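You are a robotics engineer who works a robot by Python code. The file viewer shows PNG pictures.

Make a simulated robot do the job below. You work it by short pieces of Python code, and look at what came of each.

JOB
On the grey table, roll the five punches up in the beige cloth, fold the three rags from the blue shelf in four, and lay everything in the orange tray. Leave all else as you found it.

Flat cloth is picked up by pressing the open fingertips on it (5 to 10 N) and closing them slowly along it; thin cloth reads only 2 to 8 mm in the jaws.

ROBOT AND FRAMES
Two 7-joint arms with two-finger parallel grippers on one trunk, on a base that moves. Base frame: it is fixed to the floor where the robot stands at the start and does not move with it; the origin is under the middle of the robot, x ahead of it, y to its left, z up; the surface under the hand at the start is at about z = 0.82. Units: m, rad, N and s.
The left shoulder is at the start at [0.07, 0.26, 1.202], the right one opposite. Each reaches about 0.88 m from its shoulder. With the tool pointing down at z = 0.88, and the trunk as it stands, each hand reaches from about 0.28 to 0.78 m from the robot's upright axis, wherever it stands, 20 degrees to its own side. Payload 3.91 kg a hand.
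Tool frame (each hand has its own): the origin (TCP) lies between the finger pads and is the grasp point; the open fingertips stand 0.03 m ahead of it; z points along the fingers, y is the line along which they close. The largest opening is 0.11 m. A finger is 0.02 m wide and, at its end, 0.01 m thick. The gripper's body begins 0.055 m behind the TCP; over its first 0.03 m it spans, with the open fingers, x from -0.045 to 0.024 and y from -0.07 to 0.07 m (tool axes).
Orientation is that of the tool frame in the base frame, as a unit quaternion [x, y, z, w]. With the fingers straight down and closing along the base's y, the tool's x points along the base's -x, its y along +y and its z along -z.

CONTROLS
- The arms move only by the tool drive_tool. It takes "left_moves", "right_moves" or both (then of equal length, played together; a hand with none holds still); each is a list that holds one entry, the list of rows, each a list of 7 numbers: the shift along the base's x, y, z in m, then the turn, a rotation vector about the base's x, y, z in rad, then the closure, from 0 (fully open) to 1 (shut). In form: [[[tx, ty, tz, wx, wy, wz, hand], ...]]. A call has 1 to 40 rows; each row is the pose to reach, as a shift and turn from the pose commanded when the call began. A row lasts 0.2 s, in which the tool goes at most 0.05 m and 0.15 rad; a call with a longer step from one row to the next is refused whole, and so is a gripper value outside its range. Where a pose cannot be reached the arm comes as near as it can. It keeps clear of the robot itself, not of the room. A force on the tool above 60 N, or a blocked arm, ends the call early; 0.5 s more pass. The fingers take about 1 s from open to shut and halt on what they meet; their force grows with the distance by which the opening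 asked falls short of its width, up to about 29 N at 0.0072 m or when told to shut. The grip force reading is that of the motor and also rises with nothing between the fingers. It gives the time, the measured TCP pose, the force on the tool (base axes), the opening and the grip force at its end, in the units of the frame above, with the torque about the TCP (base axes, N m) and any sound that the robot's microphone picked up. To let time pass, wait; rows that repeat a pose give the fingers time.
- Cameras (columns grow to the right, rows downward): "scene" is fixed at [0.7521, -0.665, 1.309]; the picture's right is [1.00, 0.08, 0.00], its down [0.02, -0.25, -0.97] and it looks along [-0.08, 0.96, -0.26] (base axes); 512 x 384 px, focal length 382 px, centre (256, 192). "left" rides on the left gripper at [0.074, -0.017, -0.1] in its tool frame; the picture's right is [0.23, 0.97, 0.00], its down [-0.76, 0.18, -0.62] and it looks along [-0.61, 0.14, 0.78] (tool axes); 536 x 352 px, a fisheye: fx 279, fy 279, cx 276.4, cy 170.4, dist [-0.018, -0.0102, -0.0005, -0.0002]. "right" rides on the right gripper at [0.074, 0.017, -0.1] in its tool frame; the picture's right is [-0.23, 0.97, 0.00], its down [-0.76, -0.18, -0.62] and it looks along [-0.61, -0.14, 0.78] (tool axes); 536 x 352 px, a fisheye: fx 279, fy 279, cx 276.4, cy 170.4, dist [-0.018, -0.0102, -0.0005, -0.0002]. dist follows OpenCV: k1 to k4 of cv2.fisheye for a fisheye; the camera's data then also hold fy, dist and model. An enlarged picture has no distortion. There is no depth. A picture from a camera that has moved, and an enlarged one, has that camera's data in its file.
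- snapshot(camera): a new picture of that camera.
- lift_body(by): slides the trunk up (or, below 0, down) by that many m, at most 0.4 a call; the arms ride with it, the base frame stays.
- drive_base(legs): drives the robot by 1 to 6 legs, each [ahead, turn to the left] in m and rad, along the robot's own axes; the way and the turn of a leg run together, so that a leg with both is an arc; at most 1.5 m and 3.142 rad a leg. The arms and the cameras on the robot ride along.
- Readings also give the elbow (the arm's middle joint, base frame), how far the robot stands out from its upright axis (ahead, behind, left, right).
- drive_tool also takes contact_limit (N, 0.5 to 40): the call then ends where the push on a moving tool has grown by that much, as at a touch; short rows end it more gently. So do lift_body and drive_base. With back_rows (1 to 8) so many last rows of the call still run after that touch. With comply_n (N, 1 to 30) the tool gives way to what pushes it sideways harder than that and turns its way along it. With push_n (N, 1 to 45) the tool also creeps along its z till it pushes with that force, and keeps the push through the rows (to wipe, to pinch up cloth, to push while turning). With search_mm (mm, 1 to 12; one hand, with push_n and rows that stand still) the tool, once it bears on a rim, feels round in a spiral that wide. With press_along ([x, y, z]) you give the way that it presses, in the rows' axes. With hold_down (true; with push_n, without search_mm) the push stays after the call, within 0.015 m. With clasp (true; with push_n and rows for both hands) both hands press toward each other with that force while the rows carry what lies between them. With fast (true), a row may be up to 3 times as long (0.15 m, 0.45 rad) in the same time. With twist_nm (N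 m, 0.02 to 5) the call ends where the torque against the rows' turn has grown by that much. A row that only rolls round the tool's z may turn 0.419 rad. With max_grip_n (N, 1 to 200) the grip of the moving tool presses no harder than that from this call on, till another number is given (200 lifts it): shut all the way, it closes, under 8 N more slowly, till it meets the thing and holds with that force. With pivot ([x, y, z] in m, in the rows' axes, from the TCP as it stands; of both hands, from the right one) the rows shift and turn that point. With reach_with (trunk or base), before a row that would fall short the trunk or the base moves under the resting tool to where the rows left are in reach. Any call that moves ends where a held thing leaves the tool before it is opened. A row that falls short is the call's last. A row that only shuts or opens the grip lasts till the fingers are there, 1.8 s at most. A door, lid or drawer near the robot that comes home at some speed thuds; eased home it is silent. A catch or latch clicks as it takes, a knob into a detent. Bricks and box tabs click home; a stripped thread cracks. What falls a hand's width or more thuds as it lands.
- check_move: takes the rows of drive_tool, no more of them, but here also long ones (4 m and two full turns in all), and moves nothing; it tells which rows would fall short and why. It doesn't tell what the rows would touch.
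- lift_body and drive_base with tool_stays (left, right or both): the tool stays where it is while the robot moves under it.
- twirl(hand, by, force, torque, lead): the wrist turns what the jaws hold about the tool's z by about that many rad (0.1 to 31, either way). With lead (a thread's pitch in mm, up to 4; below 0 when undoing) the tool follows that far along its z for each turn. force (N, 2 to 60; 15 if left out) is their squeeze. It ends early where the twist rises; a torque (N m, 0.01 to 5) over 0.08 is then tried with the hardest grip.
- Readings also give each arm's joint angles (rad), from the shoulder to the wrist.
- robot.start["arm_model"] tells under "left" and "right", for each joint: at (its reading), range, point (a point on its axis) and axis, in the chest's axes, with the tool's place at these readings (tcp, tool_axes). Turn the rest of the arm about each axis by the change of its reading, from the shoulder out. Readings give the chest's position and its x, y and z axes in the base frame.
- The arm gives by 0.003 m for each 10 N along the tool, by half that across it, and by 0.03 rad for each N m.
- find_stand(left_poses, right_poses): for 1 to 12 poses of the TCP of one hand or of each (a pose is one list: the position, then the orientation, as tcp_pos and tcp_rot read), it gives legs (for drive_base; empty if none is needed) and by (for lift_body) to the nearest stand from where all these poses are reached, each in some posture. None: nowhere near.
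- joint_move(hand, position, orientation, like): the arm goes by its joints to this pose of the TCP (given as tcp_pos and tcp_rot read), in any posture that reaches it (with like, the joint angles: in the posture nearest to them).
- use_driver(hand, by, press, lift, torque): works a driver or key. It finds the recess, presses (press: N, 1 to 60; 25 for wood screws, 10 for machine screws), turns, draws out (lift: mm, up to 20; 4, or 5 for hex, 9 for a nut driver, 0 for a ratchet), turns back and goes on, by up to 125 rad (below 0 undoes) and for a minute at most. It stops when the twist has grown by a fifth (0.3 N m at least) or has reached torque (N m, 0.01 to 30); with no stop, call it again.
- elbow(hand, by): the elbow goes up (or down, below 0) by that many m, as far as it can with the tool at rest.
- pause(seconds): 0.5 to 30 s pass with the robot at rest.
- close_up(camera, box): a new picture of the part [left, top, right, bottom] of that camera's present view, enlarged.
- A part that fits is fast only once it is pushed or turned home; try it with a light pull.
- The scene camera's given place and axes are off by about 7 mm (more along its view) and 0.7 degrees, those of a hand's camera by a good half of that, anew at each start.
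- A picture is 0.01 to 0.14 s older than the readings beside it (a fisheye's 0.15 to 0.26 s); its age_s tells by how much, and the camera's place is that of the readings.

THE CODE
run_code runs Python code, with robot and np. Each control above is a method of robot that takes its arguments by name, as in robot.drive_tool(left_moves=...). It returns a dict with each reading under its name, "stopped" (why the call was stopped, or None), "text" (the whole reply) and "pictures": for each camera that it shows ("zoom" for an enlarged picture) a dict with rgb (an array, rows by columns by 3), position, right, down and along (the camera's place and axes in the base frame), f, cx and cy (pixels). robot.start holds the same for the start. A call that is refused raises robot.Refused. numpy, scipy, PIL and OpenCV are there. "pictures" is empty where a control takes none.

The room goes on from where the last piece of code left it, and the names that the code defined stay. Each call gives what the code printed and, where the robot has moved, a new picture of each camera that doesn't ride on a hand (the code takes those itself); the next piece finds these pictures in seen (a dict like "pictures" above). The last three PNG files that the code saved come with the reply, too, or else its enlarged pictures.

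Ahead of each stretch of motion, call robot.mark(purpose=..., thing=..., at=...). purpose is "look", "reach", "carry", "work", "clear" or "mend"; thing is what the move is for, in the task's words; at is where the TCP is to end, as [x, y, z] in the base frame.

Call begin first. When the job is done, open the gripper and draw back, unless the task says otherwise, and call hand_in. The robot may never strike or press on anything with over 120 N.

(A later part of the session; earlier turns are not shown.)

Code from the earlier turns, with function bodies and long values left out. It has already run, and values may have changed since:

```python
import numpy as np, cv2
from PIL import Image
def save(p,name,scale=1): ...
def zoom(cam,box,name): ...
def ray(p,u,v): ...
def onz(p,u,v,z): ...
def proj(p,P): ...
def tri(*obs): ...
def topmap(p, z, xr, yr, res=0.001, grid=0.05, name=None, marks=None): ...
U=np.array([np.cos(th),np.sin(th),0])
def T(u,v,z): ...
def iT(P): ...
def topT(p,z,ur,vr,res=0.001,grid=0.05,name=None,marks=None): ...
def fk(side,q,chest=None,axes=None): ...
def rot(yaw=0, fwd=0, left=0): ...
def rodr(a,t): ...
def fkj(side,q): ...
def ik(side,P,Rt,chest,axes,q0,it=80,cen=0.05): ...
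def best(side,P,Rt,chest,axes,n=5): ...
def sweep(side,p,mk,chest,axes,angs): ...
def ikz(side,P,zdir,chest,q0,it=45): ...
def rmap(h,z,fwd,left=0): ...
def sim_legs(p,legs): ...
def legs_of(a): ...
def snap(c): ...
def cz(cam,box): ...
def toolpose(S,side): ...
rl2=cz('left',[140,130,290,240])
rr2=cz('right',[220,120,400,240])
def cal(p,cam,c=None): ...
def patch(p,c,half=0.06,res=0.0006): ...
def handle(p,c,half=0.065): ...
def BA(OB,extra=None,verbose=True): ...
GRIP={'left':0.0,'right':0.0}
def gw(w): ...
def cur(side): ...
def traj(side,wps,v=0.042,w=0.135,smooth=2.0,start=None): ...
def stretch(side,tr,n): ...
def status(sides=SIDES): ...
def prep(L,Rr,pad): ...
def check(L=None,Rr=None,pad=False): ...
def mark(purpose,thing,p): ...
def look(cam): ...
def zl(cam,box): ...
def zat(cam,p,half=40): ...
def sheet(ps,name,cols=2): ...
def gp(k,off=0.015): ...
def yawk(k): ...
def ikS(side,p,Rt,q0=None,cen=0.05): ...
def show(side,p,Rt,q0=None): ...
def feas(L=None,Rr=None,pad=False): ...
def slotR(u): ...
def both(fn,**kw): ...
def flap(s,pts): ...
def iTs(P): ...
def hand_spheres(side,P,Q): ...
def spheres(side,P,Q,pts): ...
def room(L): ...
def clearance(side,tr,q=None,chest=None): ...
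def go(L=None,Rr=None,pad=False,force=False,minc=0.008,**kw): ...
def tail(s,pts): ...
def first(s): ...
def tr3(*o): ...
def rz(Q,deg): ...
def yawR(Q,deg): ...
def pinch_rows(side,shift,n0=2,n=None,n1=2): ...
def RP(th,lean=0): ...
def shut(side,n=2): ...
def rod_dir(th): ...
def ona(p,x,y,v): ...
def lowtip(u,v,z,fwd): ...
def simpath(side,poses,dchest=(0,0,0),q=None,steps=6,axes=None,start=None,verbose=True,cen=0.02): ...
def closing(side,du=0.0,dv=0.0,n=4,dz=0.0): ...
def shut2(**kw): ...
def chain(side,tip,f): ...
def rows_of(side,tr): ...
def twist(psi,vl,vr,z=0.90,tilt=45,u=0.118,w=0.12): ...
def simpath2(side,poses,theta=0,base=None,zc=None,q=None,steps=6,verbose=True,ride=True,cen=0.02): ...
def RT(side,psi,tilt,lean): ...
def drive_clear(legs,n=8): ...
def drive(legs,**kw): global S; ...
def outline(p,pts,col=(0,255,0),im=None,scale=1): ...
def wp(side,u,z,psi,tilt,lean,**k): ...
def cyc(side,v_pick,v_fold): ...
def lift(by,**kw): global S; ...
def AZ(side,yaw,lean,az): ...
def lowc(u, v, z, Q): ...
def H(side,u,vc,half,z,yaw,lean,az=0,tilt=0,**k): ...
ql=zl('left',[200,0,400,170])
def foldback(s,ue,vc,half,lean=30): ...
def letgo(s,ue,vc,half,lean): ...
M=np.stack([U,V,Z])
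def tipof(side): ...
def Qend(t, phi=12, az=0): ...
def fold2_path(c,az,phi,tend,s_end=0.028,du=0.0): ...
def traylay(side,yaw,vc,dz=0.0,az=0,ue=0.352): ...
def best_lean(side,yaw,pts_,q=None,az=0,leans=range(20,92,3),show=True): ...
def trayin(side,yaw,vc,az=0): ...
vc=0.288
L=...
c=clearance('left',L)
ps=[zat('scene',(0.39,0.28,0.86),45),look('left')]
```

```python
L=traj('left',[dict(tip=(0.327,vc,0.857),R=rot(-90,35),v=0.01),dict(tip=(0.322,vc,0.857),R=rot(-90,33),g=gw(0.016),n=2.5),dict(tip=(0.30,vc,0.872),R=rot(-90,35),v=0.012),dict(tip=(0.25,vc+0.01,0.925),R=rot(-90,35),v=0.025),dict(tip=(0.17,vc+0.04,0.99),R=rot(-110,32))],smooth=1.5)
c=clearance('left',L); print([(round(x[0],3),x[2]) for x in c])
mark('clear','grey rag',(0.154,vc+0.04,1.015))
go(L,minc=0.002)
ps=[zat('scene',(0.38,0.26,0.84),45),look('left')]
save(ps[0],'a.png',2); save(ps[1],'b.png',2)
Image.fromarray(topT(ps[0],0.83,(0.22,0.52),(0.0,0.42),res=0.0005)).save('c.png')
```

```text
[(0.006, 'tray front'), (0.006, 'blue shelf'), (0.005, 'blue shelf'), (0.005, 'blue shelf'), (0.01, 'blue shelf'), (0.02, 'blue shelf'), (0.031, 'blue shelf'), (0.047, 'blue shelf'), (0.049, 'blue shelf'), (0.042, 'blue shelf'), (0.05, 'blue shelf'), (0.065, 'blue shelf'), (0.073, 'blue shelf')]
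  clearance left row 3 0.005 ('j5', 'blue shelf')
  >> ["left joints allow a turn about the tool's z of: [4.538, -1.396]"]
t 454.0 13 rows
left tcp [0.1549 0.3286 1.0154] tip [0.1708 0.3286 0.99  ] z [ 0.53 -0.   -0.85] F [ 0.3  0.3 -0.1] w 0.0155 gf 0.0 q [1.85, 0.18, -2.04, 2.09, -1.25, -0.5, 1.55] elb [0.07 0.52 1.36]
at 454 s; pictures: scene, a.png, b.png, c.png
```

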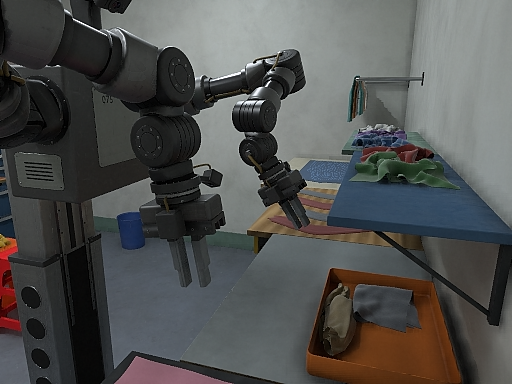

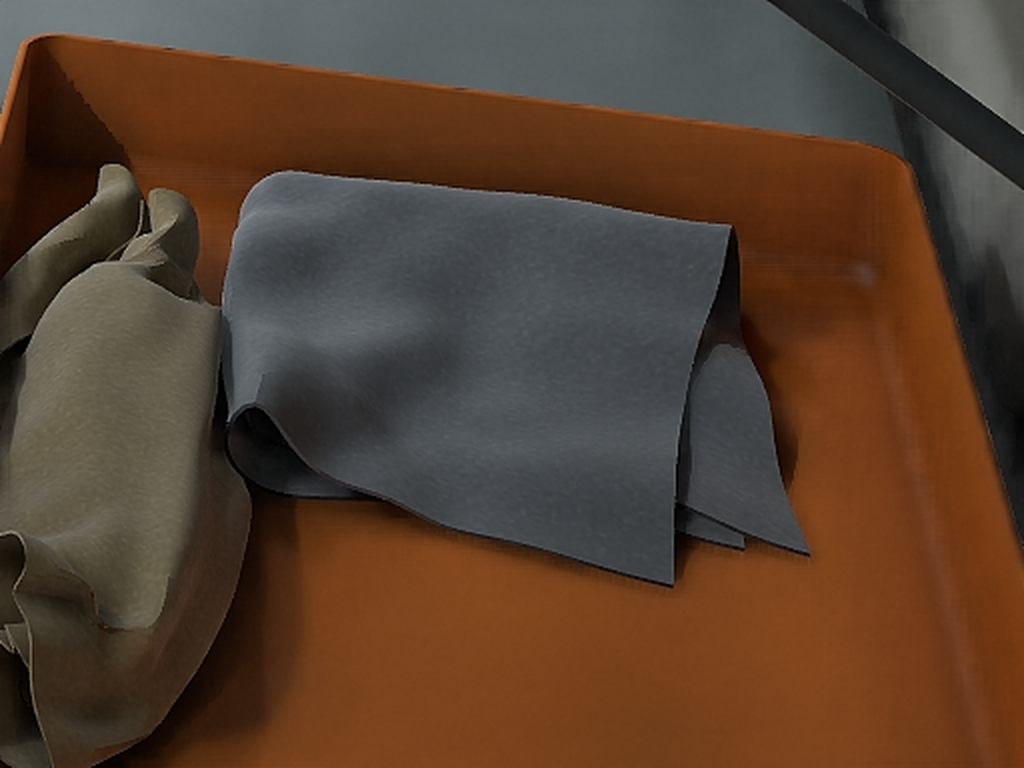

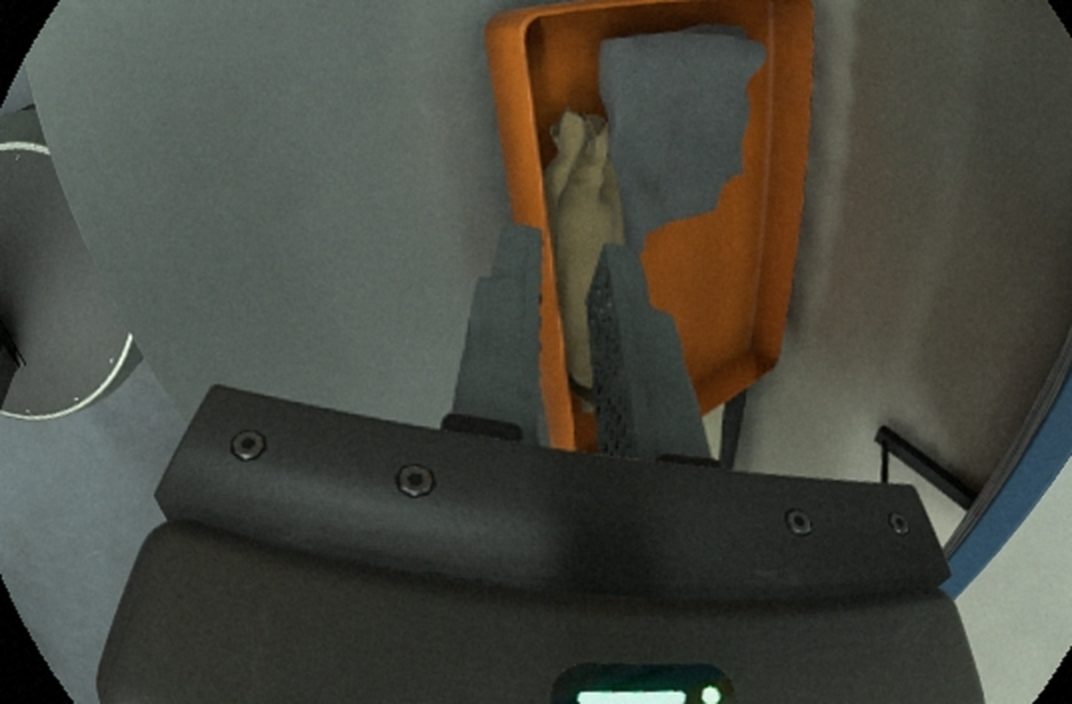

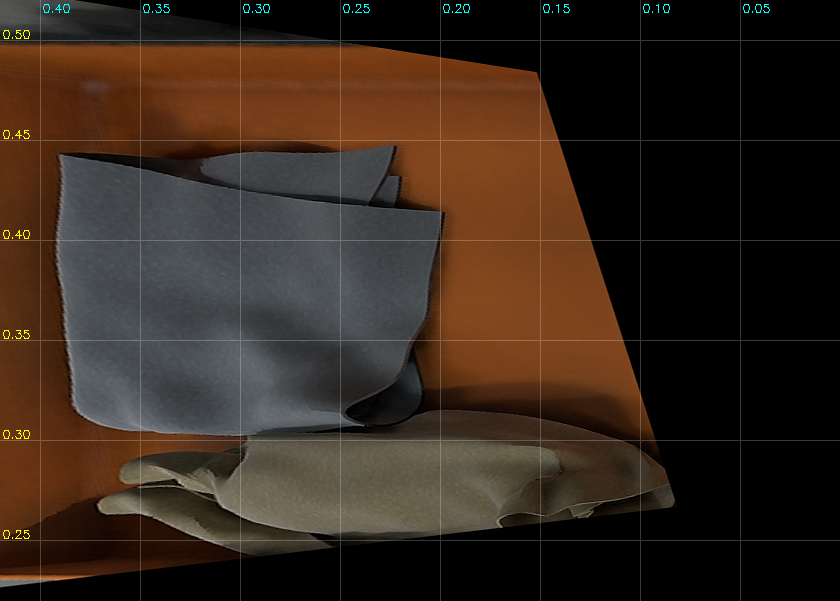

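```python
p=zat('scene',(0.38,0.36,1.14),42); save(p,'a.png',2)
Image.fromarray(topT(p,1.133,(0.24,0.53),(0.18,0.72),res=0.0005)).save('b.png')
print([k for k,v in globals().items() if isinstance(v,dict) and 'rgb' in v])
import os; print(os.listdir('.'))
```

```text
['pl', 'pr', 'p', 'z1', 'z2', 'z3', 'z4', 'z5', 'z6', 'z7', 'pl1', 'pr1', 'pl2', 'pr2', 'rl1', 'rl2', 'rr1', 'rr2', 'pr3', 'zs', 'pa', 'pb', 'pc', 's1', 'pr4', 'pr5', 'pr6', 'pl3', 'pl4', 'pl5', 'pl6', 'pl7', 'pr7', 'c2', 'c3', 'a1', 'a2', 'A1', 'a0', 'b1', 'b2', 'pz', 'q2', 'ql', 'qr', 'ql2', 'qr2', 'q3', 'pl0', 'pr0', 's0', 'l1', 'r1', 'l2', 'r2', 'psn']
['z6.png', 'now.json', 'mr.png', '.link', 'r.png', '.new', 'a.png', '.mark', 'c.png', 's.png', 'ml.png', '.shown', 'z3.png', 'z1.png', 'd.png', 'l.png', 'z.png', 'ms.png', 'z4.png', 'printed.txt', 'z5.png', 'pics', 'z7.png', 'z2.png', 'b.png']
at 454 s; pictures: a.png, b.png
```

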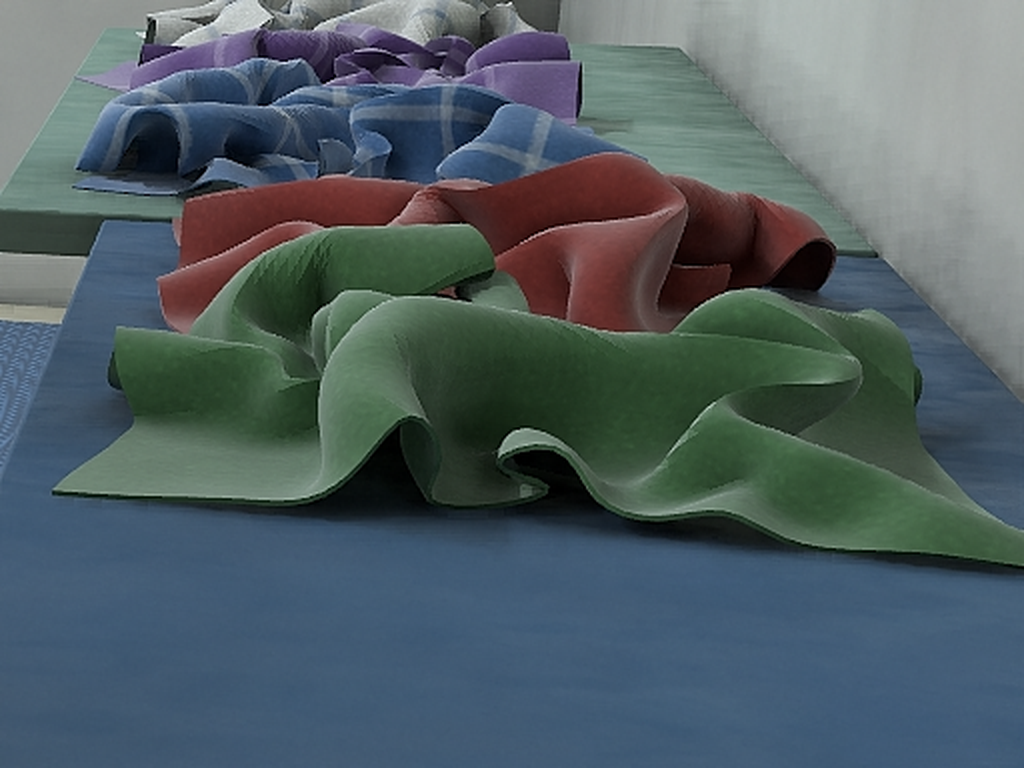

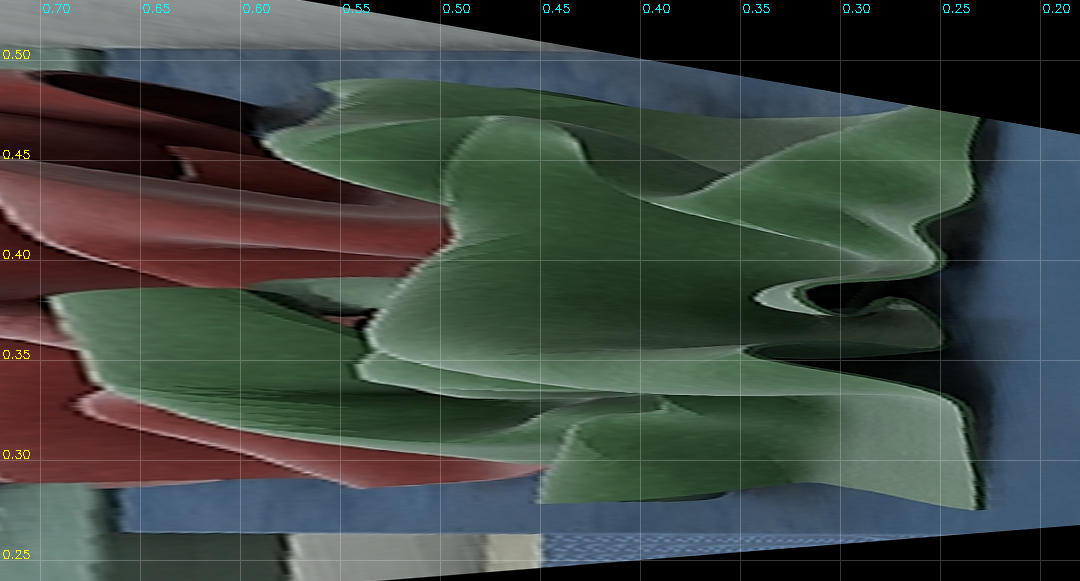

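```python
def seq1(s,yaw,vc0=0.35,h0=0.10,vc=0.24,half=0.118,l0=5):
    return [H(s,0.15,vc0 if s=='left' else 0.2,h0+0.02,1.10,yaw if s=='left' else (yaw+270)/2,25),H(s,0.21,vc0,h0+0.02,1.22,yaw,25),H(s,0.305,vc0,h0,1.17,yaw,l0),H(s,0.305,vc0,h0,1.133,yaw,l0),
            H(s,0.27,vc0-0.02,half,1.27,yaw,25),H(s,0.16,vc+0.04,half,1.33,yaw,35),H(s,0.08,vc,half,1.22,yaw,20),H(s,0.02,vc,half,1.09,yaw,0),H(s,0.08,vc,half,1.055,yaw,4),H(s,0.16,vc,half,1.0,yaw,14),H(s,0.215,vc,half,0.95,yaw,25),
            H(s,0.125,vc,half,0.90,yaw,22),H(s,0.05,vc,half,0.835,yaw,15)]
for yaw in (90,270):
    for s in ('left','right'):
        t=traj(s,seq1(s,yaw))
        ok,txt=feas(t if s=='left' else None,t if s=='right' else None)
        c=clearance(s,t); k=int(np.argmin([x[0] for x in c]))
        print(yaw,s,len(t),txt[:330],'| clear',k,c[k])
```

```text
90 left 37 every row is in reach | clear 30 (0.04242811736392729, 'body', 'blue shelf')
90 right 53 right hand would fall short: row 21, 22 (row 21: the arm would meet the robot's body; short by 0.026 m and 0.07 rad; another posture of the arm reaches the last pose; with reach_with the robot looks for a place from which the rows are in reach) | clear 46 (0.04231336593933571, 'body', 'blue shelf')
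270 left 53 every row is in reach | clear 46 (0.04211445816323046, 'body', 'blue shelf')
270 right 39 right hand would fall short: row 13, 14 (row 13: the arm would meet the robot's body; short by 0.013 m and 0.035 rad; another posture of the arm reaches the last pose; with reach_with the robot looks for a place from which the rows are in reach) | clear 32 (0.042557840288256515, 'body', 'blue shelf')
at 454 s; pictures: scene
```

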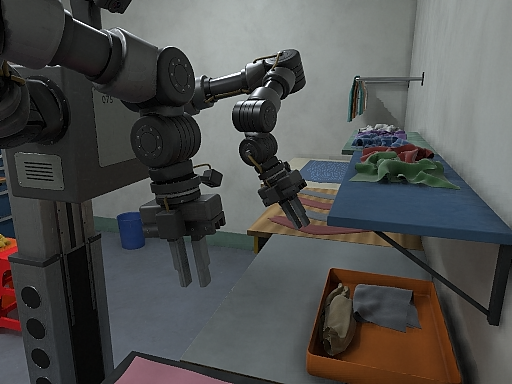

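```python
YW={'left':90,'right':270}
L=traj('left',[dict(tip=(0.16,0.38,1.10),R=rot(-90,30)),dict(tip=(0.19,0.42,1.19),R=rot(-90,30)),dict(tip=(0.26,0.44,1.225),R=rot(-90,22),g=gw(0.03))])
Rr=traj('right',[dict(tip=(0.16,0.08,1.12),R=rot(270,22)),dict(tip=(0.21,0.18,1.19),R=rot(270,25)),dict(tip=(0.28,0.24,1.20),R=rot(270,15),g=gw(0.03))])
print(feas(L,Rr)[1][:300])
mark('reach','green rag',(0.27,0.24,1.23))
go(L,Rr)
ps=[look('left'),look('right')]
save(ps[0],'a.png',2); save(ps[1],'b.png',2)
Image.fromarray(np.hstack([topT(p,1.135,(0.22,0.52),(0.18,0.58),res=0.0005) for p in ps])).save('c.png')
```

```text
every row is in reach
  >> ["left joints allow a turn about the tool's z of: [4.363, -1.92]", "right joints allow a turn about the tool's z of: [5.061, -1.396]"]
t 457.3 13 rows
left tcp [0.2476 0.4401 1.2528] tip [0.2589 0.44   1.225 ] z [ 0.38 -0.   -0.93] F [ 0.2  0.  -0.3] w 0.0304 gf 0.0 q [2.31, 0.42, -2.06, 1.61, -1.22, 0.31, 1.16] elb [-0.02  0.61  1.5 ]
right tcp [0.2721 0.2407 1.2297] tip [0.2799 0.2406 1.2007] z [ 0.26 -0.   -0.97] F [-0.1 -0.2  0.6] w 0.03 gf 0.1 q [2.18, -0.27, -2.17, 0.9, -1.22, 0.69, -1.96] elb [0.   0.09 1.46]
at 457 s; pictures: scene, a.png, b.png, c.png
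```

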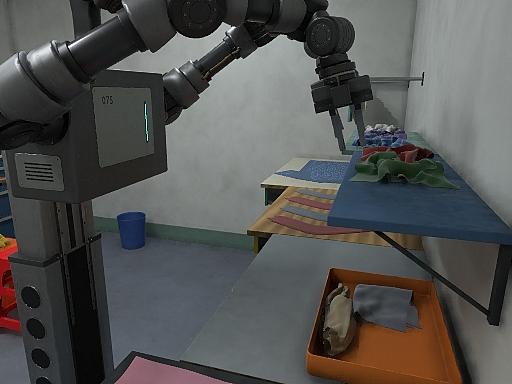

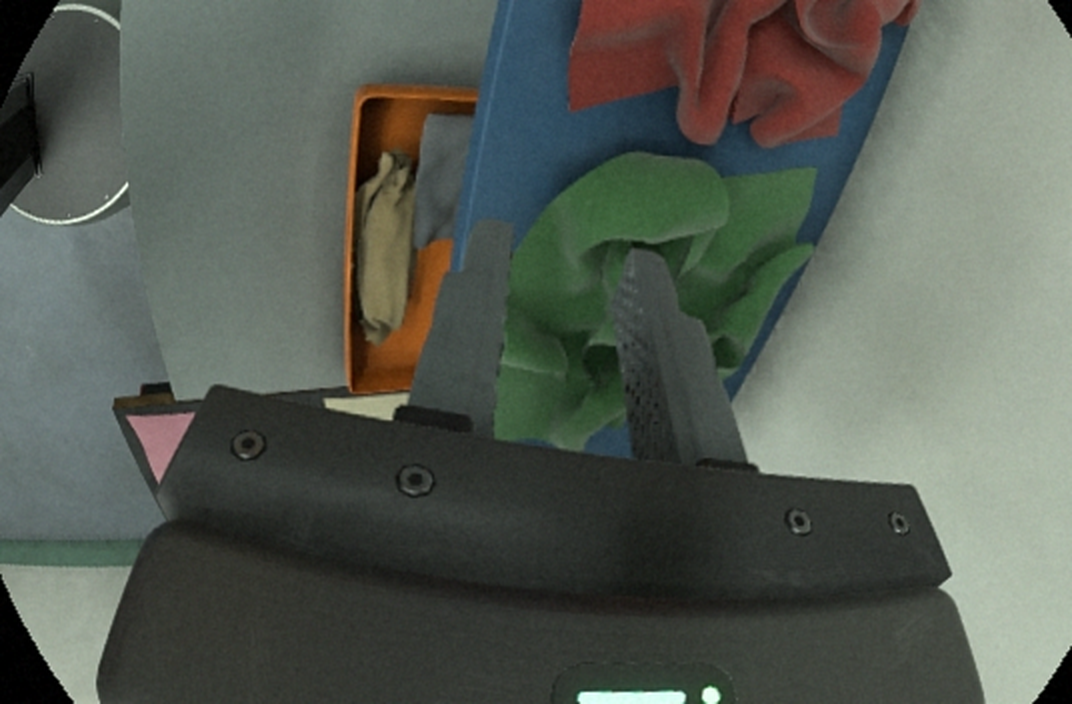

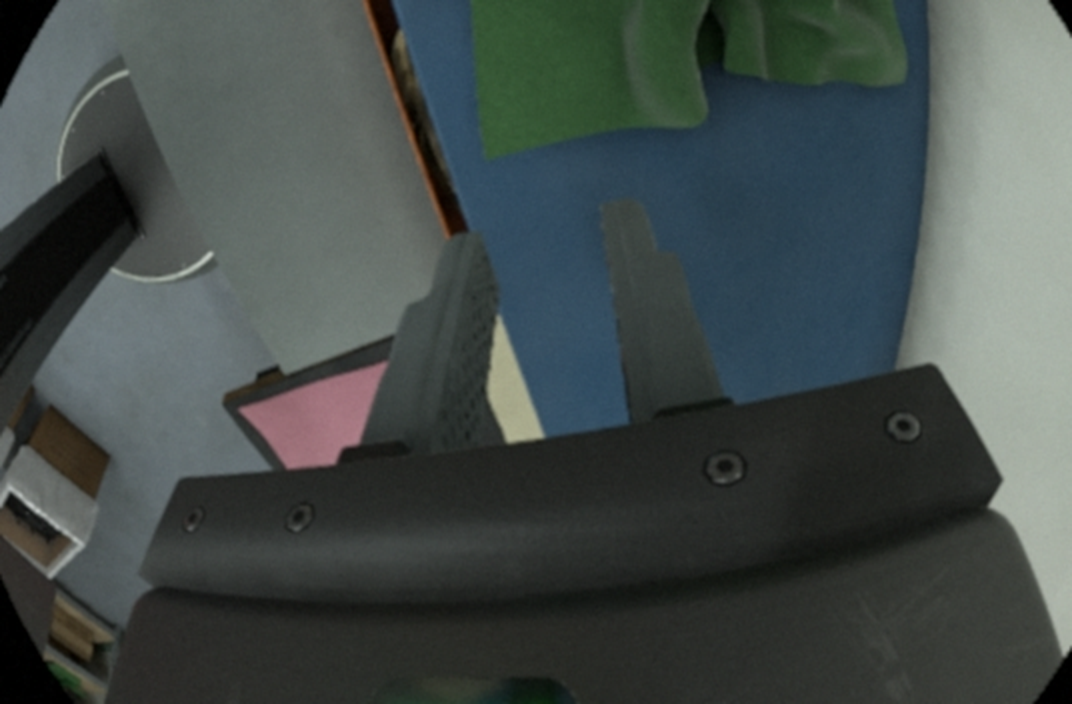

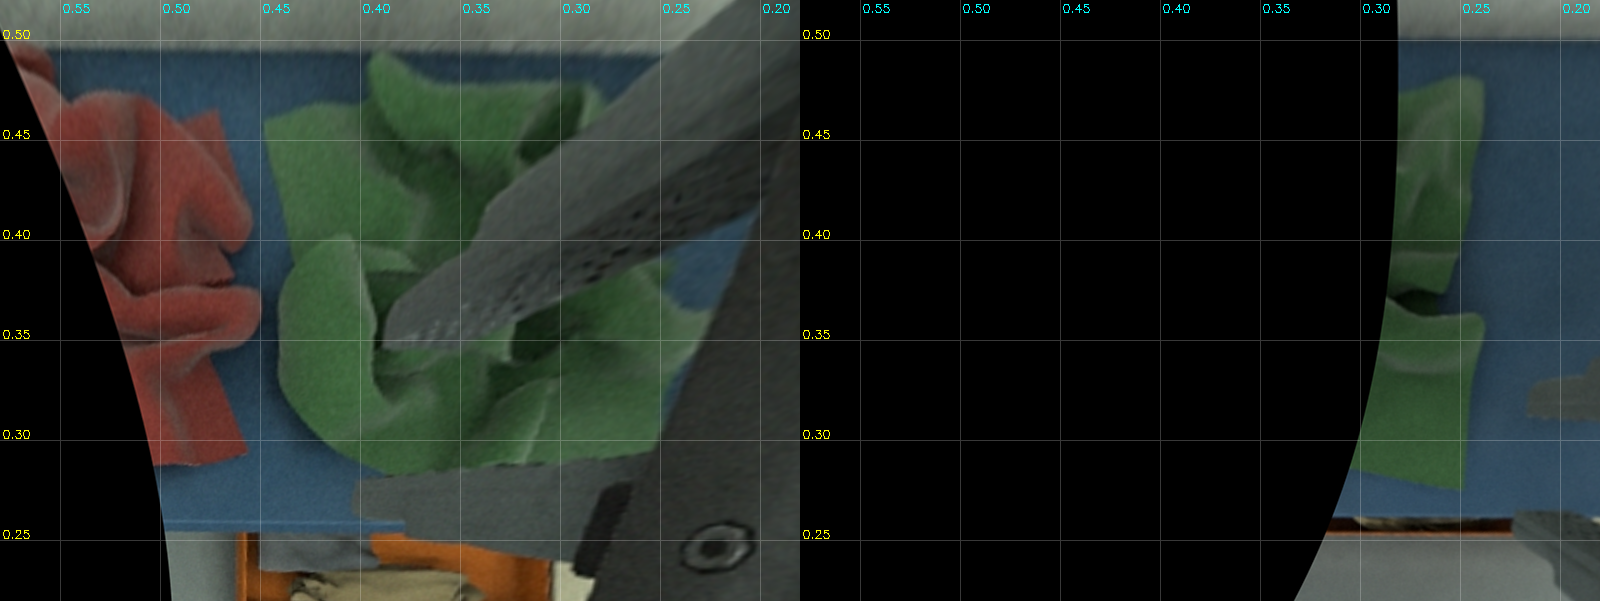

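```python
z1=zl('left',[235,55,415,235]); save(z1,'a.png',2)
z2=zat('scene',(0.33,0.40,1.155),26); save(z2,'b.png',2)
old=[(k,v) for k,v in globals().items() if isinstance(v,dict) and 'rgb' in v and 'position' in v and v['position'][2]>1.16 and k not in('z1','z2')]
for k,v in old: print(k,np.round(iT(np.array(v['position'])),3),np.round(M@np.array(v['along']),2),v['rgb'].shape)
```

```text
p [ 0.314 -0.551  1.306] [-0.28  0.93 -0.25] (384, 512, 3)
z3 [-0.278  0.206  1.469] [ 0.57  0.26 -0.78] (536, 536, 3)
z4 [-0.17  -0.032  1.444] [ 0.63 -0.01 -0.78] (536, 536, 3)
z5 [ 0.323 -0.561  1.309] [-0.28  0.93 -0.26] (384, 512, 3)
z6 [-0.278  0.206  1.469] [ 0.57  0.26 -0.78] (536, 536, 3)
z7 [ 0.323 -0.561  1.309] [-0.28  0.93 -0.26] (384, 512, 3)
pl1 [-0.124  0.618  1.468] [ 0.61  0.13 -0.78] (352, 536, 3)
pr1 [-0.072  0.362  1.444] [ 0.61 -0.15 -0.78] (352, 536, 3)
pl2 [0.    0.621 1.469] [ 0.61  0.14 -0.78] (352, 536, 3)
pr2 [0.056 0.366 1.444] [ 0.61 -0.14 -0.78] (352, 536, 3)
rl1 [0.    0.621 1.469] [ 0.61  0.14 -0.78] (536, 536, 3)
rl2 [0.    0.621 1.469] [ 0.61  0.14 -0.78] (536, 536, 3)
rr1 [0.056 0.366 1.444] [ 0.61 -0.14 -0.78] (536, 536, 3)
rr2 [0.056 0.366 1.444] [ 0.61 -0.14 -0.78] (536, 536, 3)
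zs [ 0.314 -0.551  1.306] [-0.28  0.93 -0.25] (384, 512, 3)
pb [ 0.314 -0.551  1.306] [-0.28  0.93 -0.25] (384, 512, 3)
s1 [ 0.314 -0.551  1.306] [-0.28  0.93 -0.25] (384, 512, 3)
c2 [ 0.314 -0.551  1.306] [-0.28  0.93 -0.25] (384, 512, 3)
c3 [0.06  0.367 1.44 ] [ 0.62 -0.15 -0.77] (352, 536, 3)
q2 [ 0.314 -0.551  1.306] [-0.28  0.93 -0.25] (384, 512, 3)
ql [0.099 0.218 1.27 ] [-0.14  0.6  -0.79] (536, 536, 3)
q3 [ 0.314 -0.551  1.306] [-0.28  0.93 -0.25] (384, 512, 3)
s0 [ 0.314 -0.551  1.306] [-0.28  0.93 -0.25] (384, 512, 3)
l1 [0.212 0.253 1.259] [ 0.45 -0.24 -0.86] (536, 536, 3)
r1 [0.276 0.007 1.39 ] [-0.17  0.15 -0.97] (536, 536, 3)
l2 [0.277 0.235 1.394] [-0.17 -0.14 -0.97] (536, 536, 3)
r2 [ 0.224 -0.004  1.254] [ 0.45  0.25 -0.86] (536, 536, 3)
psn [ 0.314 -0.551  1.306] [-0.28  0.93 -0.25] (384, 512, 3)
at 457 s; pictures: a.png, b.png
```

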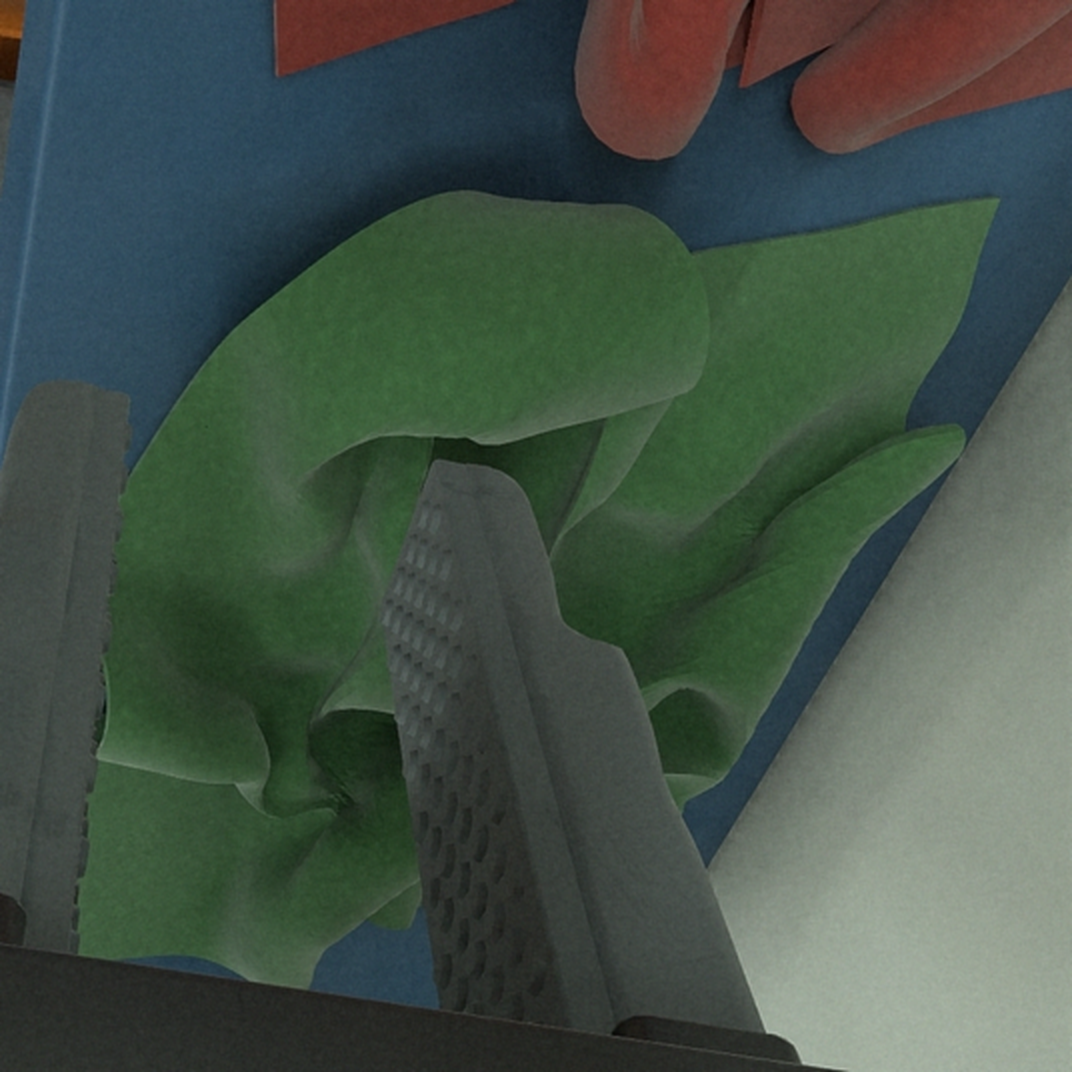

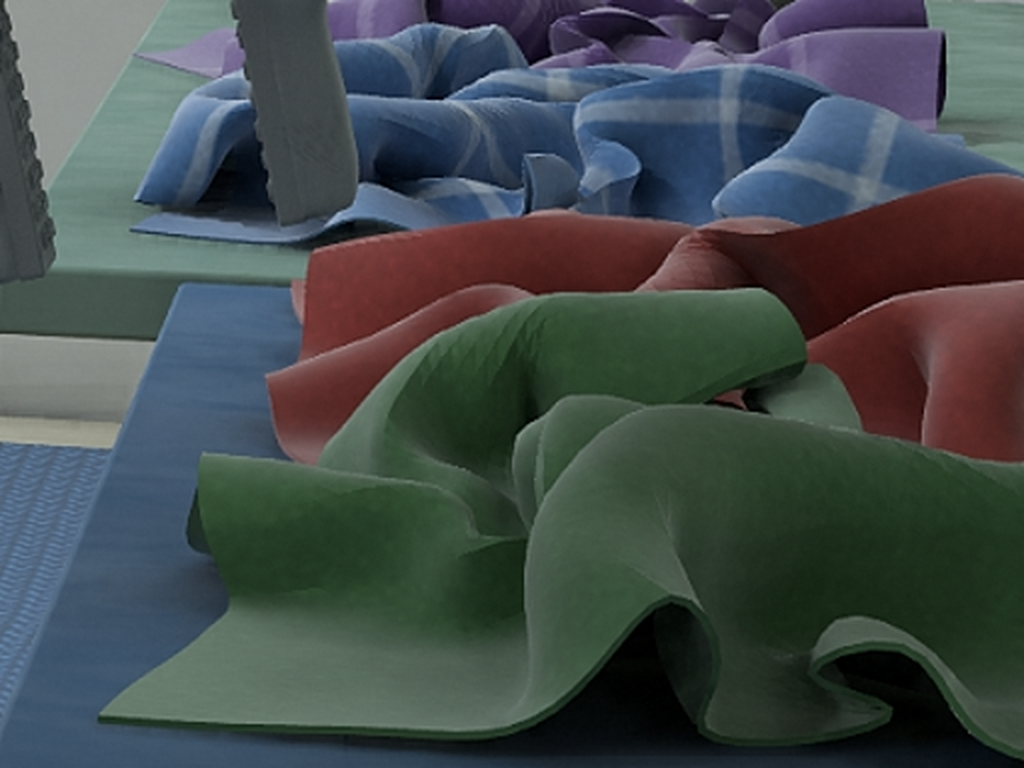

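```python
save(rl2,'a.png',2); save(rr2,'b.png',2); save(ql,'c.png',2)
```

```text
at 457 s; pictures: a.png, b.png, c.png
```

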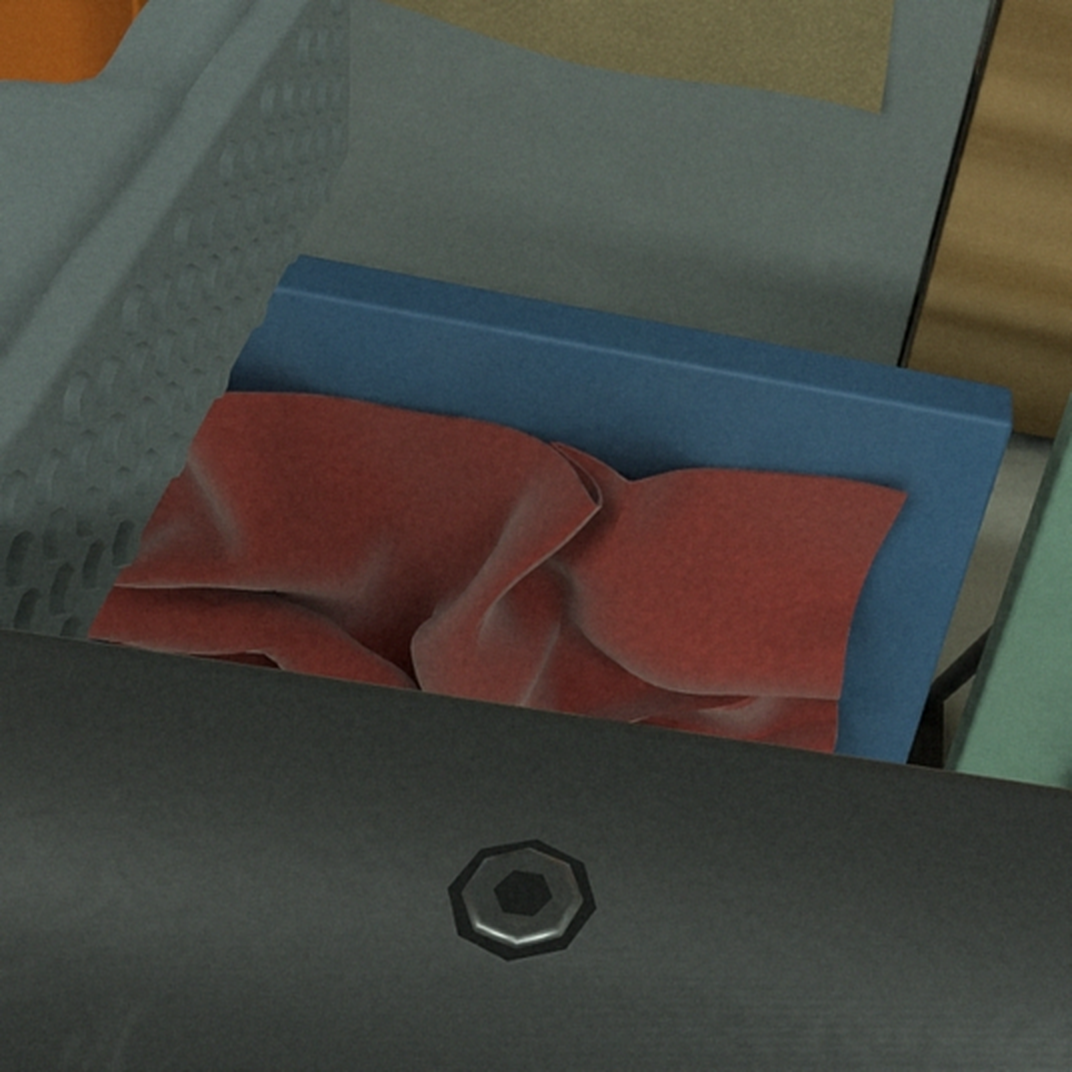

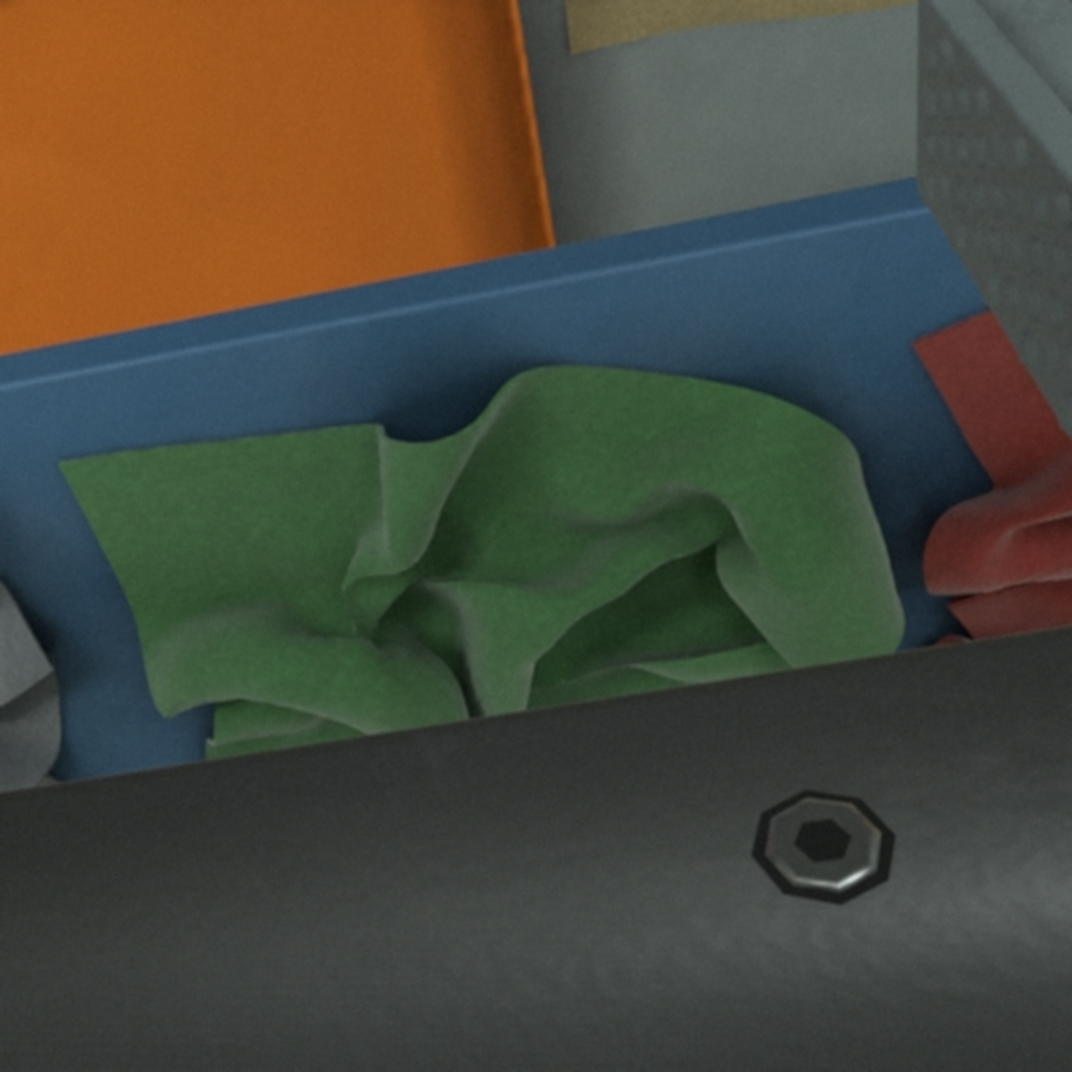

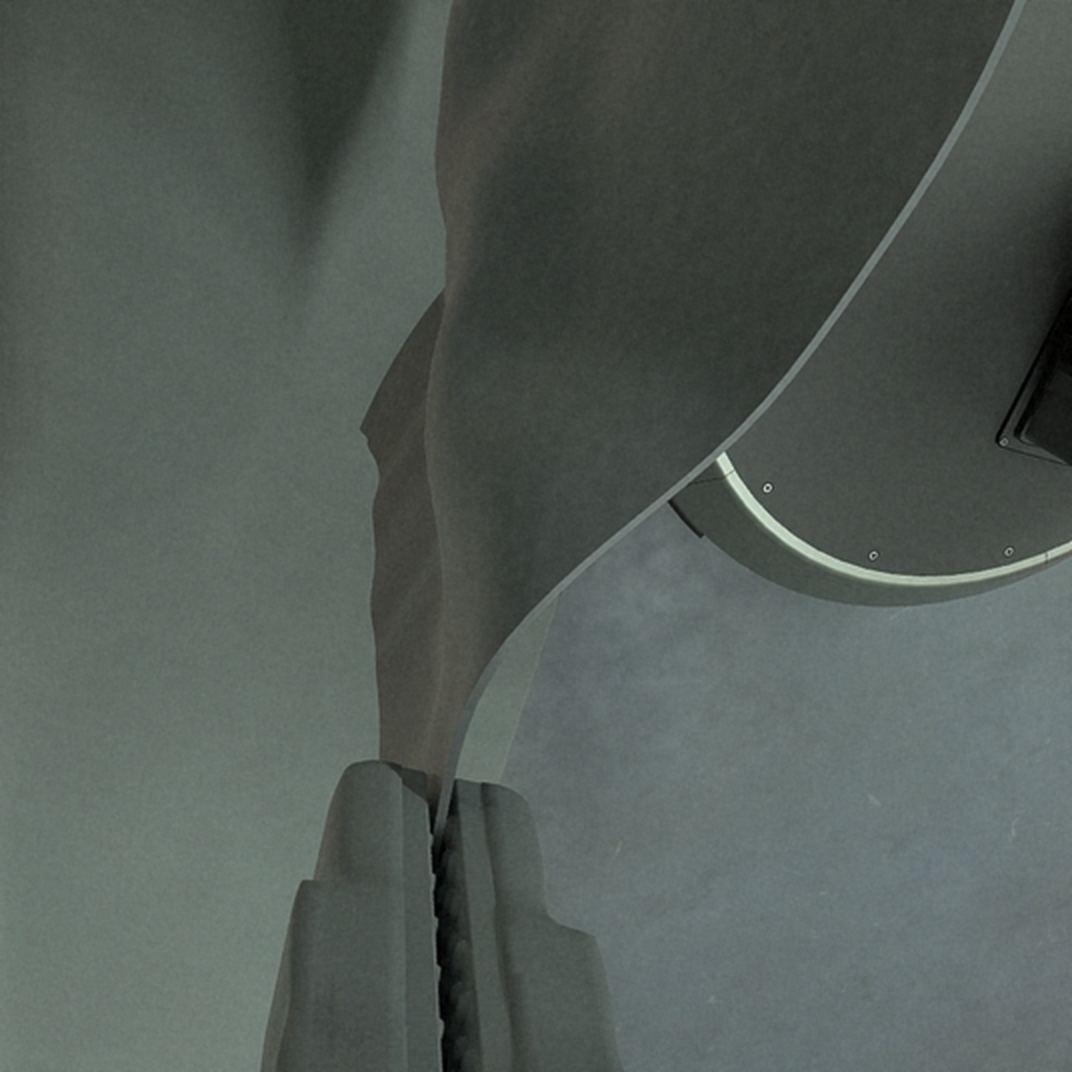

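```python
pl,pr=ps
zr=zl('right',[190,0,330,140]); save(zr,'a.png',2)
print('corner',tr3((pr,488/2,160/2),(z2,100/2,718/2)))
for x,y in [(488,160),(478,90),(470,10),(560,140),(620,128)]: print(np.round(iT(onz(pr,x/2,y/2,1.132)),4))
print('edge',[np.round(iT(onz(pr,x/2,y/2,1.13)),4) for x,y in [(402,10),(440,130),(465,215),(530,400)]])
def Atip(A,lean,w):
    a=np.radians(lean); return (A[0]-w/2*np.cos(a),A[1],A[2]-w/2*np.sin(a))
wps=[dict(tip=Atip((0.311,0.263,1.15),30,0.07),R=rot(270,30),g=gw(0.07)),dict(tip=Atip((0.311,0.263,1.131),30,0.07)),dict(tip=Atip((0.265,0.263,1.131),30,0.07)),dict(tip=(0.2545,0.263,1.1335),R=rot(270,45)),dict(tip=(0.24,0.24,1.2),R=rot(270,35)),dict(tip=(0.21,0.16,1.33),R=rot(270,25)),dict(tip=(0.14,0.16,1.33),R=rot(270,25))]
t=traj('right',wps); print(len(t),feas(None,t)[1][:400]); print([round(c[0],3) for c in clearance('right',t)])
```

```text
corner (array([0.2757, 0.2459, 1.1295]), array([0.8, 0.8]))
[0.2763 0.2467 1.132 ]
[0.2803 0.2731 1.132 ]
[0.2855 0.3017 1.132 ]
[0.3038 0.2456 1.132 ]
[0.3274 0.2436 1.132 ]
edge [array([0.2641, 0.3092, 1.13  ]), array([0.2634, 0.263 , 1.13  ]), array([0.2619, 0.2281, 1.13  ]), array([0.2609, 0.1279, 1.13  ])]
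15 every row is in reach
[0.136, 0.108, 0.078, 0.071, 0.082, 0.089, 0.104, 0.135, 0.17, 0.204, 0.239, 0.272, 0.297, 0.31, 0.314]
at 457 s; pictures: scene, a.png
```

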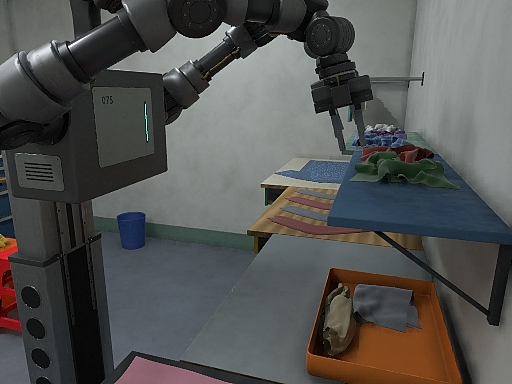

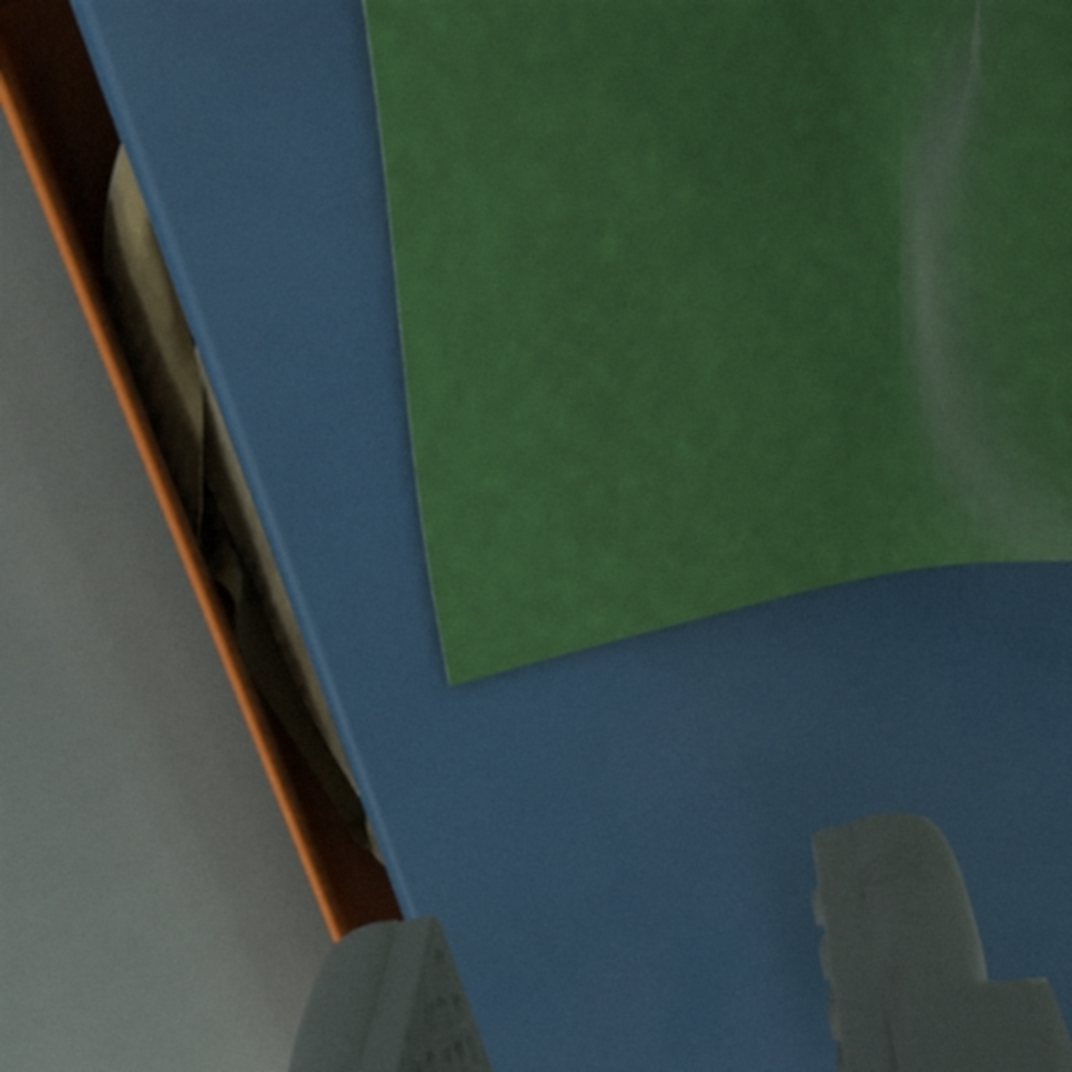

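```python
vg=0.259
mark('reach','green rag',(0.264,vg,1.14))
go(None,traj('right',[dict(tip=Atip((0.309,vg,1.152),30,0.07),R=rot(270,30),g=gw(0.07),v=0.022),dict(tip=Atip((0.309,vg,1.133),30,0.07),v=0.009)],smooth=1.5))
P,Q=cur('right'); g=GRIP['right']
rows=[(P,Q,g)]*3+[(P-U*0.041*k/6,Q,g) for k in range(1,7)]
mark('work','green rag',(0.223,vg,1.137))
go(None,rows,push_n=3.5,press_along=[0,0,-1])
ps=[zat('scene',(0.28,0.27,1.14),30),zl('right',[170,20,370,220])]
save(ps[0],'a.png',2); save(ps[1],'b.png',2)
```

```text
>> ["right joints allow a turn about the tool's z of: [4.712, -1.571]"]
t 458.9 7 rows
right tcp [0.2641 0.2587 1.1413] tip [0.2793 0.2587 1.1154] z [ 0.5   0.   -0.86] F [-0.2 -0.1  2. ] w 0.0691 gf 0.4 q [2.08, -0.18, -2.05, 1.34, -1.09, 0.08, -1.61] elb [0.03 0.05 1.44]
  >> ["right joints allow a turn about the tool's z of: [4.538, -1.745]"]
t 461.1 9 rows
right tcp [0.2231 0.2589 1.1408] tip [0.2384 0.2589 1.115 ] z [ 0.51 -0.   -0.86] F [0.7 0.1 3.3] w 0.0693 gf 0.9 q [2.11, -0.15, -2.0, 1.52, -1.14, 0.02, -1.47] elb [0.03 0.05 1.45]
at 461 s; pictures: scene, a.png, b.png
```

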